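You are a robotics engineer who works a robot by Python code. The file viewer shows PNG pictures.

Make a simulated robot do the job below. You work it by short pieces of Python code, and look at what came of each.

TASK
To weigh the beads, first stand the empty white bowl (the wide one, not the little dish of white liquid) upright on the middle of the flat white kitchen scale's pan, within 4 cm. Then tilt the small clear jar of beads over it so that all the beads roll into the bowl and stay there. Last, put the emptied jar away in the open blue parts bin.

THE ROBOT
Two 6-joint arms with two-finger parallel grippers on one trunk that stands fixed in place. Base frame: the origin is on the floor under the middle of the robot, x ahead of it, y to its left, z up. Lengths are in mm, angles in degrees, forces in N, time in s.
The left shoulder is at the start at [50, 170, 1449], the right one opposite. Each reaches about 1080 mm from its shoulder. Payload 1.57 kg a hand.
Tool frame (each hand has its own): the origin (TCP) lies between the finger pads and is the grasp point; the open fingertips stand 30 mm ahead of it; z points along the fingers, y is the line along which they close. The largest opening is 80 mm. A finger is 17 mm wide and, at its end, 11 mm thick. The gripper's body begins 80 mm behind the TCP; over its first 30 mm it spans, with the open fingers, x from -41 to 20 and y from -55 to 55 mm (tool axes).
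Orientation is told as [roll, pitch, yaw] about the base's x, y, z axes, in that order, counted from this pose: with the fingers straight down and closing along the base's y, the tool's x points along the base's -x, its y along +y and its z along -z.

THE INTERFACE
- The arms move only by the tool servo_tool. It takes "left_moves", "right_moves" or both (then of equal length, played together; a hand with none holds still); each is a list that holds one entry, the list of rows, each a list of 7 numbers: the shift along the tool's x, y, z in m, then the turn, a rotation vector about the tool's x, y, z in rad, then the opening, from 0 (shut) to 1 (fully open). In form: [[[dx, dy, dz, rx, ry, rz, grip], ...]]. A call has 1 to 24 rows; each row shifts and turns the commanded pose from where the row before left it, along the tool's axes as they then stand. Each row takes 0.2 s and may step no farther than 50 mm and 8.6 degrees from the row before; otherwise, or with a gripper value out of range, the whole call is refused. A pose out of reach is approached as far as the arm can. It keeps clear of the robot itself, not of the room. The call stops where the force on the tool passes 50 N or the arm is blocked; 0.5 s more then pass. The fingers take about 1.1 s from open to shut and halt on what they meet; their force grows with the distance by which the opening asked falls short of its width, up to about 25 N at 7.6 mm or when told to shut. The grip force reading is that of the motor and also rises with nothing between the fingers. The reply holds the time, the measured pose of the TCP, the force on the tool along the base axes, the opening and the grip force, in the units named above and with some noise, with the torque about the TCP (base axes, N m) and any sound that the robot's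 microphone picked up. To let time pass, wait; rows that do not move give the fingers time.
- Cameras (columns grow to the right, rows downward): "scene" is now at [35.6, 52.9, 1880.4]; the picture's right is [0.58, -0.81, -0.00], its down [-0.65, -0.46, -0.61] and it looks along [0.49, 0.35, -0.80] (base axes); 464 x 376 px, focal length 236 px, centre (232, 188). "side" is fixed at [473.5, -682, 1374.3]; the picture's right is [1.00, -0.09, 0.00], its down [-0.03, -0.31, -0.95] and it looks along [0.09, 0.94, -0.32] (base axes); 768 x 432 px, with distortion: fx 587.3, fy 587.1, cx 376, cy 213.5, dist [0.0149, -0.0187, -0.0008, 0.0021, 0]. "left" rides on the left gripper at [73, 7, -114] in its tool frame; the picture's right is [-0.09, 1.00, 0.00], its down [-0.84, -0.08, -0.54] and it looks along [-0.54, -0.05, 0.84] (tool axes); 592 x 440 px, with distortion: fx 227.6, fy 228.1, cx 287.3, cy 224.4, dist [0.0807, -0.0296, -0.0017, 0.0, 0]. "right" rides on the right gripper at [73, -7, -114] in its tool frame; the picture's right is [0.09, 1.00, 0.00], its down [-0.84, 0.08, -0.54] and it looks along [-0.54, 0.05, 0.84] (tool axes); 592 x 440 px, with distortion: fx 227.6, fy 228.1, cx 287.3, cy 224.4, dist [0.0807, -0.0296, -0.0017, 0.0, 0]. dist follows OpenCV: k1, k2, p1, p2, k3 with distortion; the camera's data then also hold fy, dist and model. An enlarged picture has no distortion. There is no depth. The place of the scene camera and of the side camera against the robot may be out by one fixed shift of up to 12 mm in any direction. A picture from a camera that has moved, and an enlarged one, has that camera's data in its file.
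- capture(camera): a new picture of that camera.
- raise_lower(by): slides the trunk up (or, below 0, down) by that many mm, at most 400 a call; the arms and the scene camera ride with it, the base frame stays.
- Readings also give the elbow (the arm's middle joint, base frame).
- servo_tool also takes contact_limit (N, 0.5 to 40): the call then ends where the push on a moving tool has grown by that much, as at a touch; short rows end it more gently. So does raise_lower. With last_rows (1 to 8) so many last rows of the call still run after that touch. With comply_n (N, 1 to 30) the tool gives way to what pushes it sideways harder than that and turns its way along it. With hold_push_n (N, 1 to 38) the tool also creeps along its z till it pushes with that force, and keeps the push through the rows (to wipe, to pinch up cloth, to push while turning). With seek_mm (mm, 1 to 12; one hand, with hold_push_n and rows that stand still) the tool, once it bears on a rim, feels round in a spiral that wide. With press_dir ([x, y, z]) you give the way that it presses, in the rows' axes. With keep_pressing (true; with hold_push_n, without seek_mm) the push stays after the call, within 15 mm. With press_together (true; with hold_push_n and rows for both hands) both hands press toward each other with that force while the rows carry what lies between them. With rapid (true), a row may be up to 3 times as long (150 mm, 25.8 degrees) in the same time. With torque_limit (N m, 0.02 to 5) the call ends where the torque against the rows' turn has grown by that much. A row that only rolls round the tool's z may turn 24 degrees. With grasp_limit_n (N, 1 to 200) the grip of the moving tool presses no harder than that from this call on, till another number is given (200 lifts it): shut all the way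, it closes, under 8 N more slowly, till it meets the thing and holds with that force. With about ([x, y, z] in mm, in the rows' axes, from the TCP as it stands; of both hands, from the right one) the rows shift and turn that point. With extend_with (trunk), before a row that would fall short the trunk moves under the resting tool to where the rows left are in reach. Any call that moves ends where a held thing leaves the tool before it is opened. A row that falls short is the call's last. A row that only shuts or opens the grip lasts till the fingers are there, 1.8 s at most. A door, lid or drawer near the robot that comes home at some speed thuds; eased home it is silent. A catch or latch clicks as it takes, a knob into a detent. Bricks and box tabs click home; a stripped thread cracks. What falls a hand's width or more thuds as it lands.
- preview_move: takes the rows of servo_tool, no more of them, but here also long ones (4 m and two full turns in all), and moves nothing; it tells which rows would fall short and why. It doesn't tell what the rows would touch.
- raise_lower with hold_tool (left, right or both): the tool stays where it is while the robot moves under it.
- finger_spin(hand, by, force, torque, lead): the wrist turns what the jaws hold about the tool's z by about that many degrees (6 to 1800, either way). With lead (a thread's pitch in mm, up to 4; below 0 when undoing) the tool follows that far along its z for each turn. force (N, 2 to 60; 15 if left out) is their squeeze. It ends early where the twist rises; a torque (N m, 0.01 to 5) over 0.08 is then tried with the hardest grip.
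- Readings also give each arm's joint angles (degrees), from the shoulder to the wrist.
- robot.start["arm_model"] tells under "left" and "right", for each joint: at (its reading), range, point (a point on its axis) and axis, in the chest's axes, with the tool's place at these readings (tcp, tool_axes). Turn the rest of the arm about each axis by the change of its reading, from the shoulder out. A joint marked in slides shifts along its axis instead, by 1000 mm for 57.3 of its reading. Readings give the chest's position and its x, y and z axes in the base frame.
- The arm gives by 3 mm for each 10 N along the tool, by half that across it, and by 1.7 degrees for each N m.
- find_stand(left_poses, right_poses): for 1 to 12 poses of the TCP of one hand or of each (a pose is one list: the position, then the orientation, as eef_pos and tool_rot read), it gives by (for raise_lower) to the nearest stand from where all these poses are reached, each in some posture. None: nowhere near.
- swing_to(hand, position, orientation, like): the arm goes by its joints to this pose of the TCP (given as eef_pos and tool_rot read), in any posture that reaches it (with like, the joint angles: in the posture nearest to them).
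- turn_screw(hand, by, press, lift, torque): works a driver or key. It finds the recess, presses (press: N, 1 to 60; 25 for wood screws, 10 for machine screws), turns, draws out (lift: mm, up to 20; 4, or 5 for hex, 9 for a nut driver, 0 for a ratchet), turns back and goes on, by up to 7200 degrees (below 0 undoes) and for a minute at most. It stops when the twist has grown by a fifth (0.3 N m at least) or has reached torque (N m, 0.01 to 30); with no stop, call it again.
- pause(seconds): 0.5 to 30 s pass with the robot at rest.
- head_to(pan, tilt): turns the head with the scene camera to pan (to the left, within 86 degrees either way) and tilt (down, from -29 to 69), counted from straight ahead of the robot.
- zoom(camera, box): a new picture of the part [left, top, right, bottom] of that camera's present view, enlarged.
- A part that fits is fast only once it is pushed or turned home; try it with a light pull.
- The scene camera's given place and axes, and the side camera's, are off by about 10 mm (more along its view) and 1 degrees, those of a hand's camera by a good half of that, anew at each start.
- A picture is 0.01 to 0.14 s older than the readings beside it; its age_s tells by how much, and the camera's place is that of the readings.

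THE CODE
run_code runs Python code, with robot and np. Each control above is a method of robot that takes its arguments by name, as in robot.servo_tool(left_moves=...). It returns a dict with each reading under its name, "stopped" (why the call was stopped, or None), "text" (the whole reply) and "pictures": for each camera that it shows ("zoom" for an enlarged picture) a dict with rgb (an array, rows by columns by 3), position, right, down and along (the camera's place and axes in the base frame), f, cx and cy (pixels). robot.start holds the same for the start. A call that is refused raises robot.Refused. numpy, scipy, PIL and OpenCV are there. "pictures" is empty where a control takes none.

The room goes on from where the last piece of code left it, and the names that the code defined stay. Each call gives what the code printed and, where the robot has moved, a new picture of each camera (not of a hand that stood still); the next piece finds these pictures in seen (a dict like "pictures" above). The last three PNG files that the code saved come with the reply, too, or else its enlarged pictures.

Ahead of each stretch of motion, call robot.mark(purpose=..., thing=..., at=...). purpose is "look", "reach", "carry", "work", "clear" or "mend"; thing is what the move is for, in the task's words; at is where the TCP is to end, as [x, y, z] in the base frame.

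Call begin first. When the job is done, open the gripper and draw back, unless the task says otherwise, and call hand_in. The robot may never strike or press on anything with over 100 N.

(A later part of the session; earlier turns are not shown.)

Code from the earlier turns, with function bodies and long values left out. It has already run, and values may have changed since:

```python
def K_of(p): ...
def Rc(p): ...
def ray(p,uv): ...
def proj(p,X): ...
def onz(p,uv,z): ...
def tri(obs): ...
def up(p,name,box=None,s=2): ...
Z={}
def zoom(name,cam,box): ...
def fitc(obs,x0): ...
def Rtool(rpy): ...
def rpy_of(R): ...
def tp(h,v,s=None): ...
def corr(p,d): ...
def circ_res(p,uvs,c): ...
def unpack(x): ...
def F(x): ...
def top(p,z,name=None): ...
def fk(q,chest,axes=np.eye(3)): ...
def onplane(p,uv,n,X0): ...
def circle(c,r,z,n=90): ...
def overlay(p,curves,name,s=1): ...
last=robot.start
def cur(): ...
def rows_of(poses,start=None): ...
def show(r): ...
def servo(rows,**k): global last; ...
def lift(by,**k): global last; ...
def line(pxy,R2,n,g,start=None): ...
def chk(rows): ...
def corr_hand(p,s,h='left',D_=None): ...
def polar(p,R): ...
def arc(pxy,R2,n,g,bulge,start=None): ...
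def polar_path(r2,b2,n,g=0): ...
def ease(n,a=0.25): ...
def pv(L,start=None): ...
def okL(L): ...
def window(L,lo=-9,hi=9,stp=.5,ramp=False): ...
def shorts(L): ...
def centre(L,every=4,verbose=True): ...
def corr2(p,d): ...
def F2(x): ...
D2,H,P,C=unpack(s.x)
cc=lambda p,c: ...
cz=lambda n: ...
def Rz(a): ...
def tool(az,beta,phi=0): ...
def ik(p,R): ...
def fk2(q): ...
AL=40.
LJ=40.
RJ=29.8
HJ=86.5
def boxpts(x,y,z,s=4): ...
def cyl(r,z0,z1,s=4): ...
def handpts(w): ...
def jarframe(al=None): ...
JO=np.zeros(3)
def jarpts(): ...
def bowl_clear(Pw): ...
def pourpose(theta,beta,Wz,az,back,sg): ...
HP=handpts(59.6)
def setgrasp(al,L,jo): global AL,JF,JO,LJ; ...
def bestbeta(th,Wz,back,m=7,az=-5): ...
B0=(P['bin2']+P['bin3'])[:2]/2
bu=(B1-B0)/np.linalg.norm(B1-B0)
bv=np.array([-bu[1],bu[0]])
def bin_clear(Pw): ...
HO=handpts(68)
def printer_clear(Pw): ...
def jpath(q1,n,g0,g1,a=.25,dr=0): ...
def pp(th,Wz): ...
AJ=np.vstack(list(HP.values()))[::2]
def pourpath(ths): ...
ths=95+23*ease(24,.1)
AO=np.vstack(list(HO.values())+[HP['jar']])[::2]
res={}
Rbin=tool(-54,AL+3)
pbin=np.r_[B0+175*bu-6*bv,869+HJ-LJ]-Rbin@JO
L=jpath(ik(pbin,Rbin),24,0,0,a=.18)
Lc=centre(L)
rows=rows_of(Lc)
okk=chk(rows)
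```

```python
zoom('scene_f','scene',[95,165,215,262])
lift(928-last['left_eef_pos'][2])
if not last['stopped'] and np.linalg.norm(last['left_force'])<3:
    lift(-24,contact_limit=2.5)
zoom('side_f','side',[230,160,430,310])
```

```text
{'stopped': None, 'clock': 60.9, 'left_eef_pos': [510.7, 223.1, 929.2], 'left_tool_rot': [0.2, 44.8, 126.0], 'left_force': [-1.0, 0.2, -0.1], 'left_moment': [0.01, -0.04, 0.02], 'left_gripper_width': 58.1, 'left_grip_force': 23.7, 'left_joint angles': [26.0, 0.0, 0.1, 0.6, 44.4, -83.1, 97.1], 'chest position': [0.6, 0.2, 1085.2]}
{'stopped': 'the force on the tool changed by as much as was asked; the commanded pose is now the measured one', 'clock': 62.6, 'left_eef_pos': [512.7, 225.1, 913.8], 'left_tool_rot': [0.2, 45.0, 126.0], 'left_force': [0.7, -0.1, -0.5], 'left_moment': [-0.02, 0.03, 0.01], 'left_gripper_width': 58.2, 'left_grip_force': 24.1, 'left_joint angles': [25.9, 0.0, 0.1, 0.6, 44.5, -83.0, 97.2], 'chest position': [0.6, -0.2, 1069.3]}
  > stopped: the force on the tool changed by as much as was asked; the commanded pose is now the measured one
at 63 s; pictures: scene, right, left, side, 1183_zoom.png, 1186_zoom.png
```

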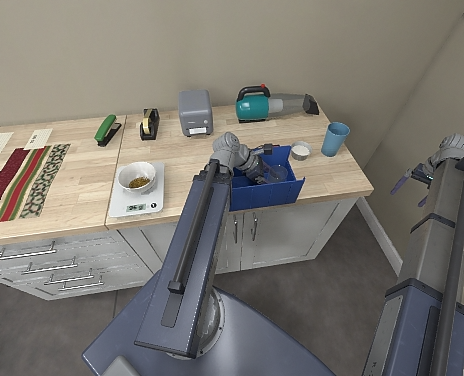

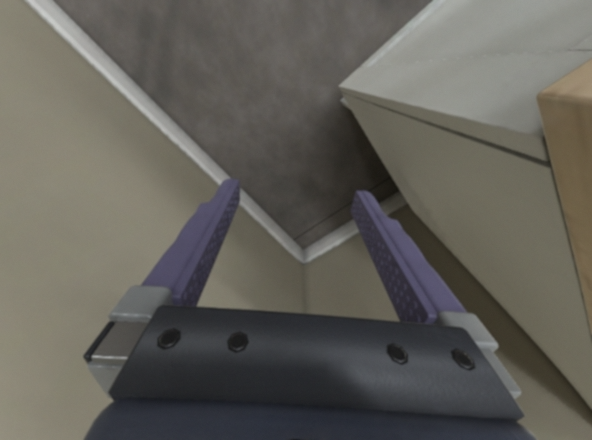

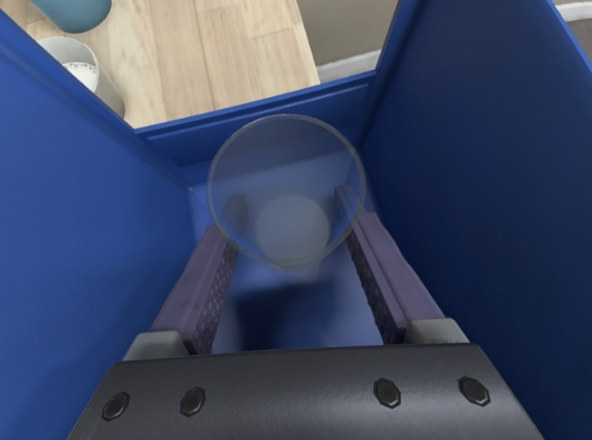

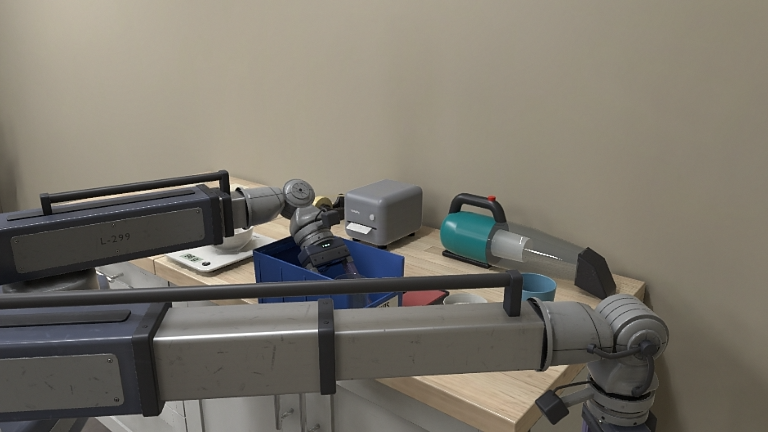

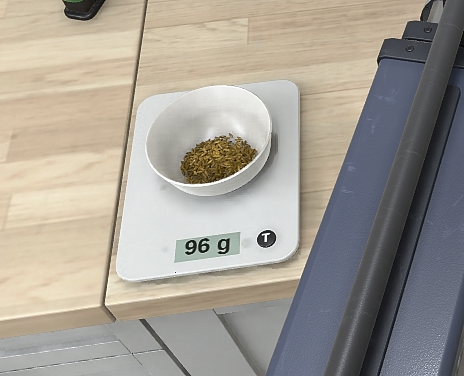

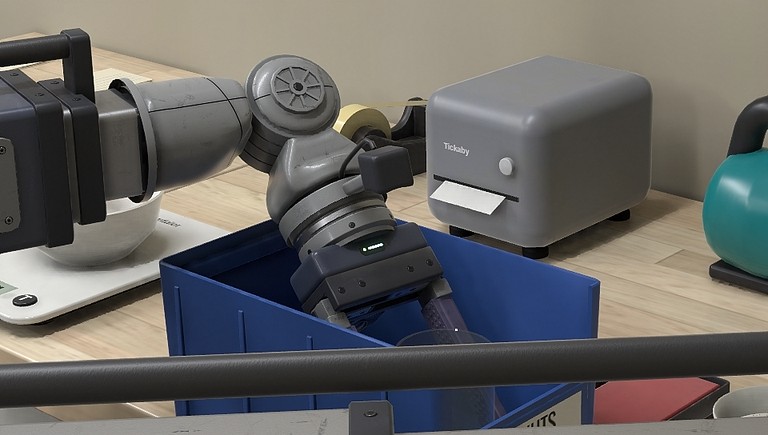

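```python
robot.mark(purpose='clear',thing='emptied jar',at=[513,225,1110])
servo([[0,0,0,0,0,0,0.9]])
if not last['stopped'] and last['left_gripper_width']>68:
    lift(195)
zoom('left_g','left',[170,120,420,330]);zoom('scene_g','scene',[205,115,350,245]);zoom('scene_g2','scene',[105,172,195,250])
```

```text
{'stopped': None, 'clock': 63.4, 'left_eef_pos': [512.6, 225.0, 914.0], 'left_tool_rot': [0.2, 45.0, 126.0], 'left_force': [-0.1, 0.4, 0.0], 'left_moment': [0.01, -0.01, 0.0], 'left_gripper_width': 72.0, 'left_grip_force': 0.0, 'left_joint angles': [25.9, 0.0, 0.1, 0.6, 44.5, -83.0, 97.2], 'chest position': [0.5, -0.2, 1069.3]}
  > left joints allow a turn about the tool's z of: [270.0, -70.0]
{'stopped': None, 'clock': 66.2, 'left_eef_pos': [512.3, 224.4, 1108.7], 'left_tool_rot': [0.2, 45.0, 126.1], 'left_force': [-1.0, 0.0, 0.4], 'left_moment': [0.0, -0.01, 0.0], 'left_gripper_width': 72.0, 'left_grip_force': 0.1, 'left_joint angles': [26.0, 0.0, 0.1, 0.6, 44.5, -83.1, 97.2], 'chest position': [0.3, 1.3, 1263.6]}
at 66 s; pictures: scene, right, left, side, 1190_zoom.png, 1191_zoom.png, 1192_zoom.png
```

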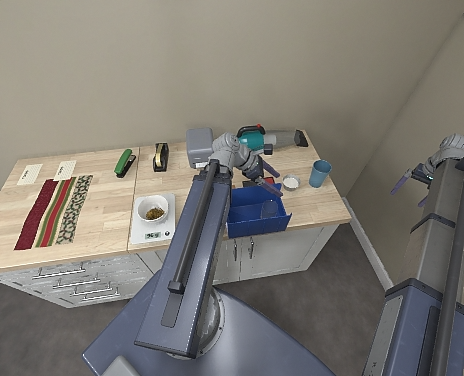

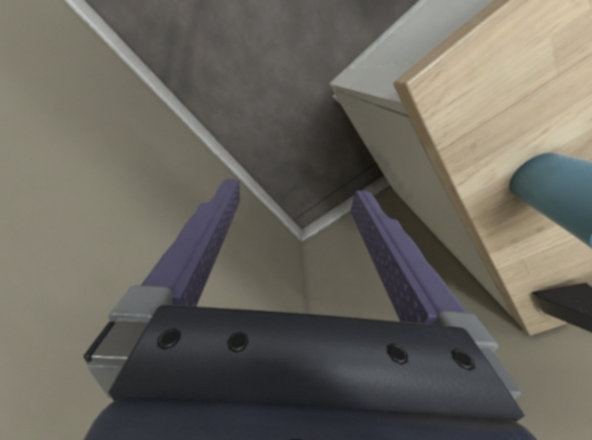

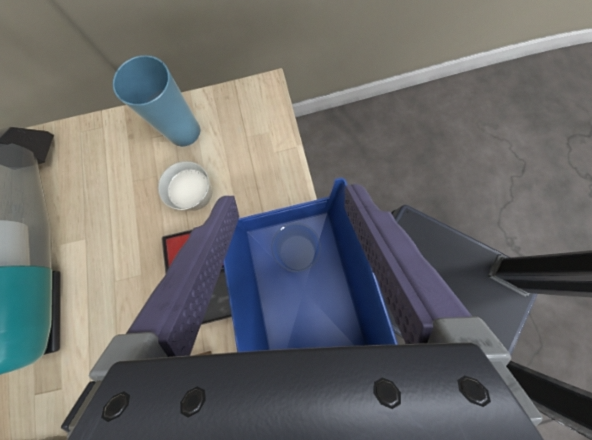

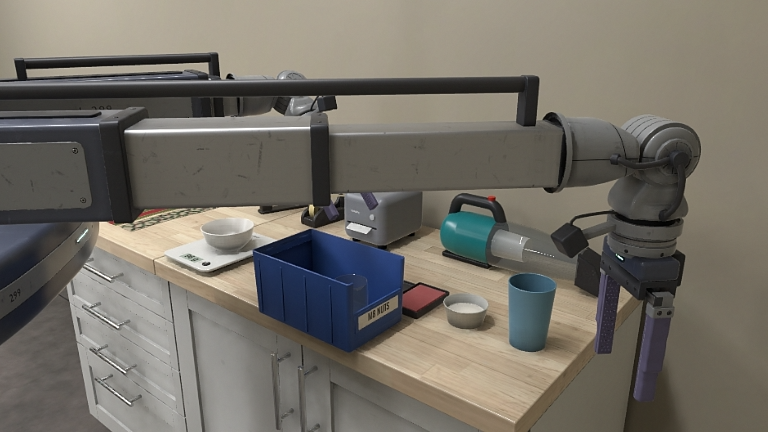

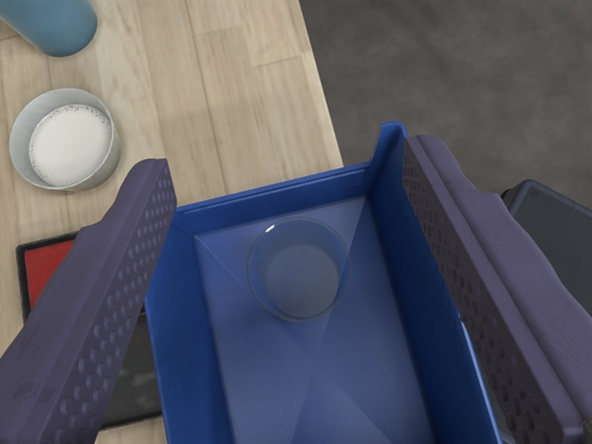

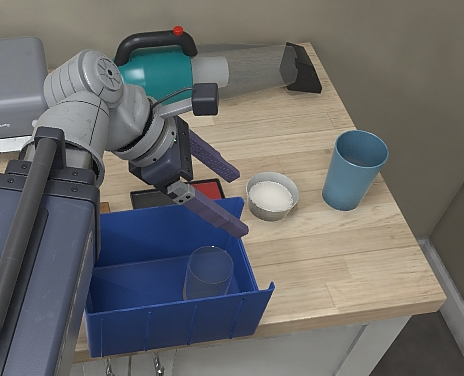

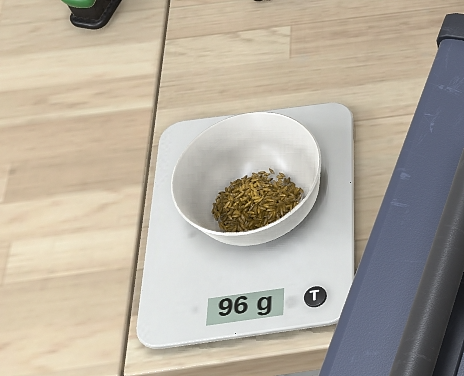

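Request:
hand_in()

```text
Handed in.
```

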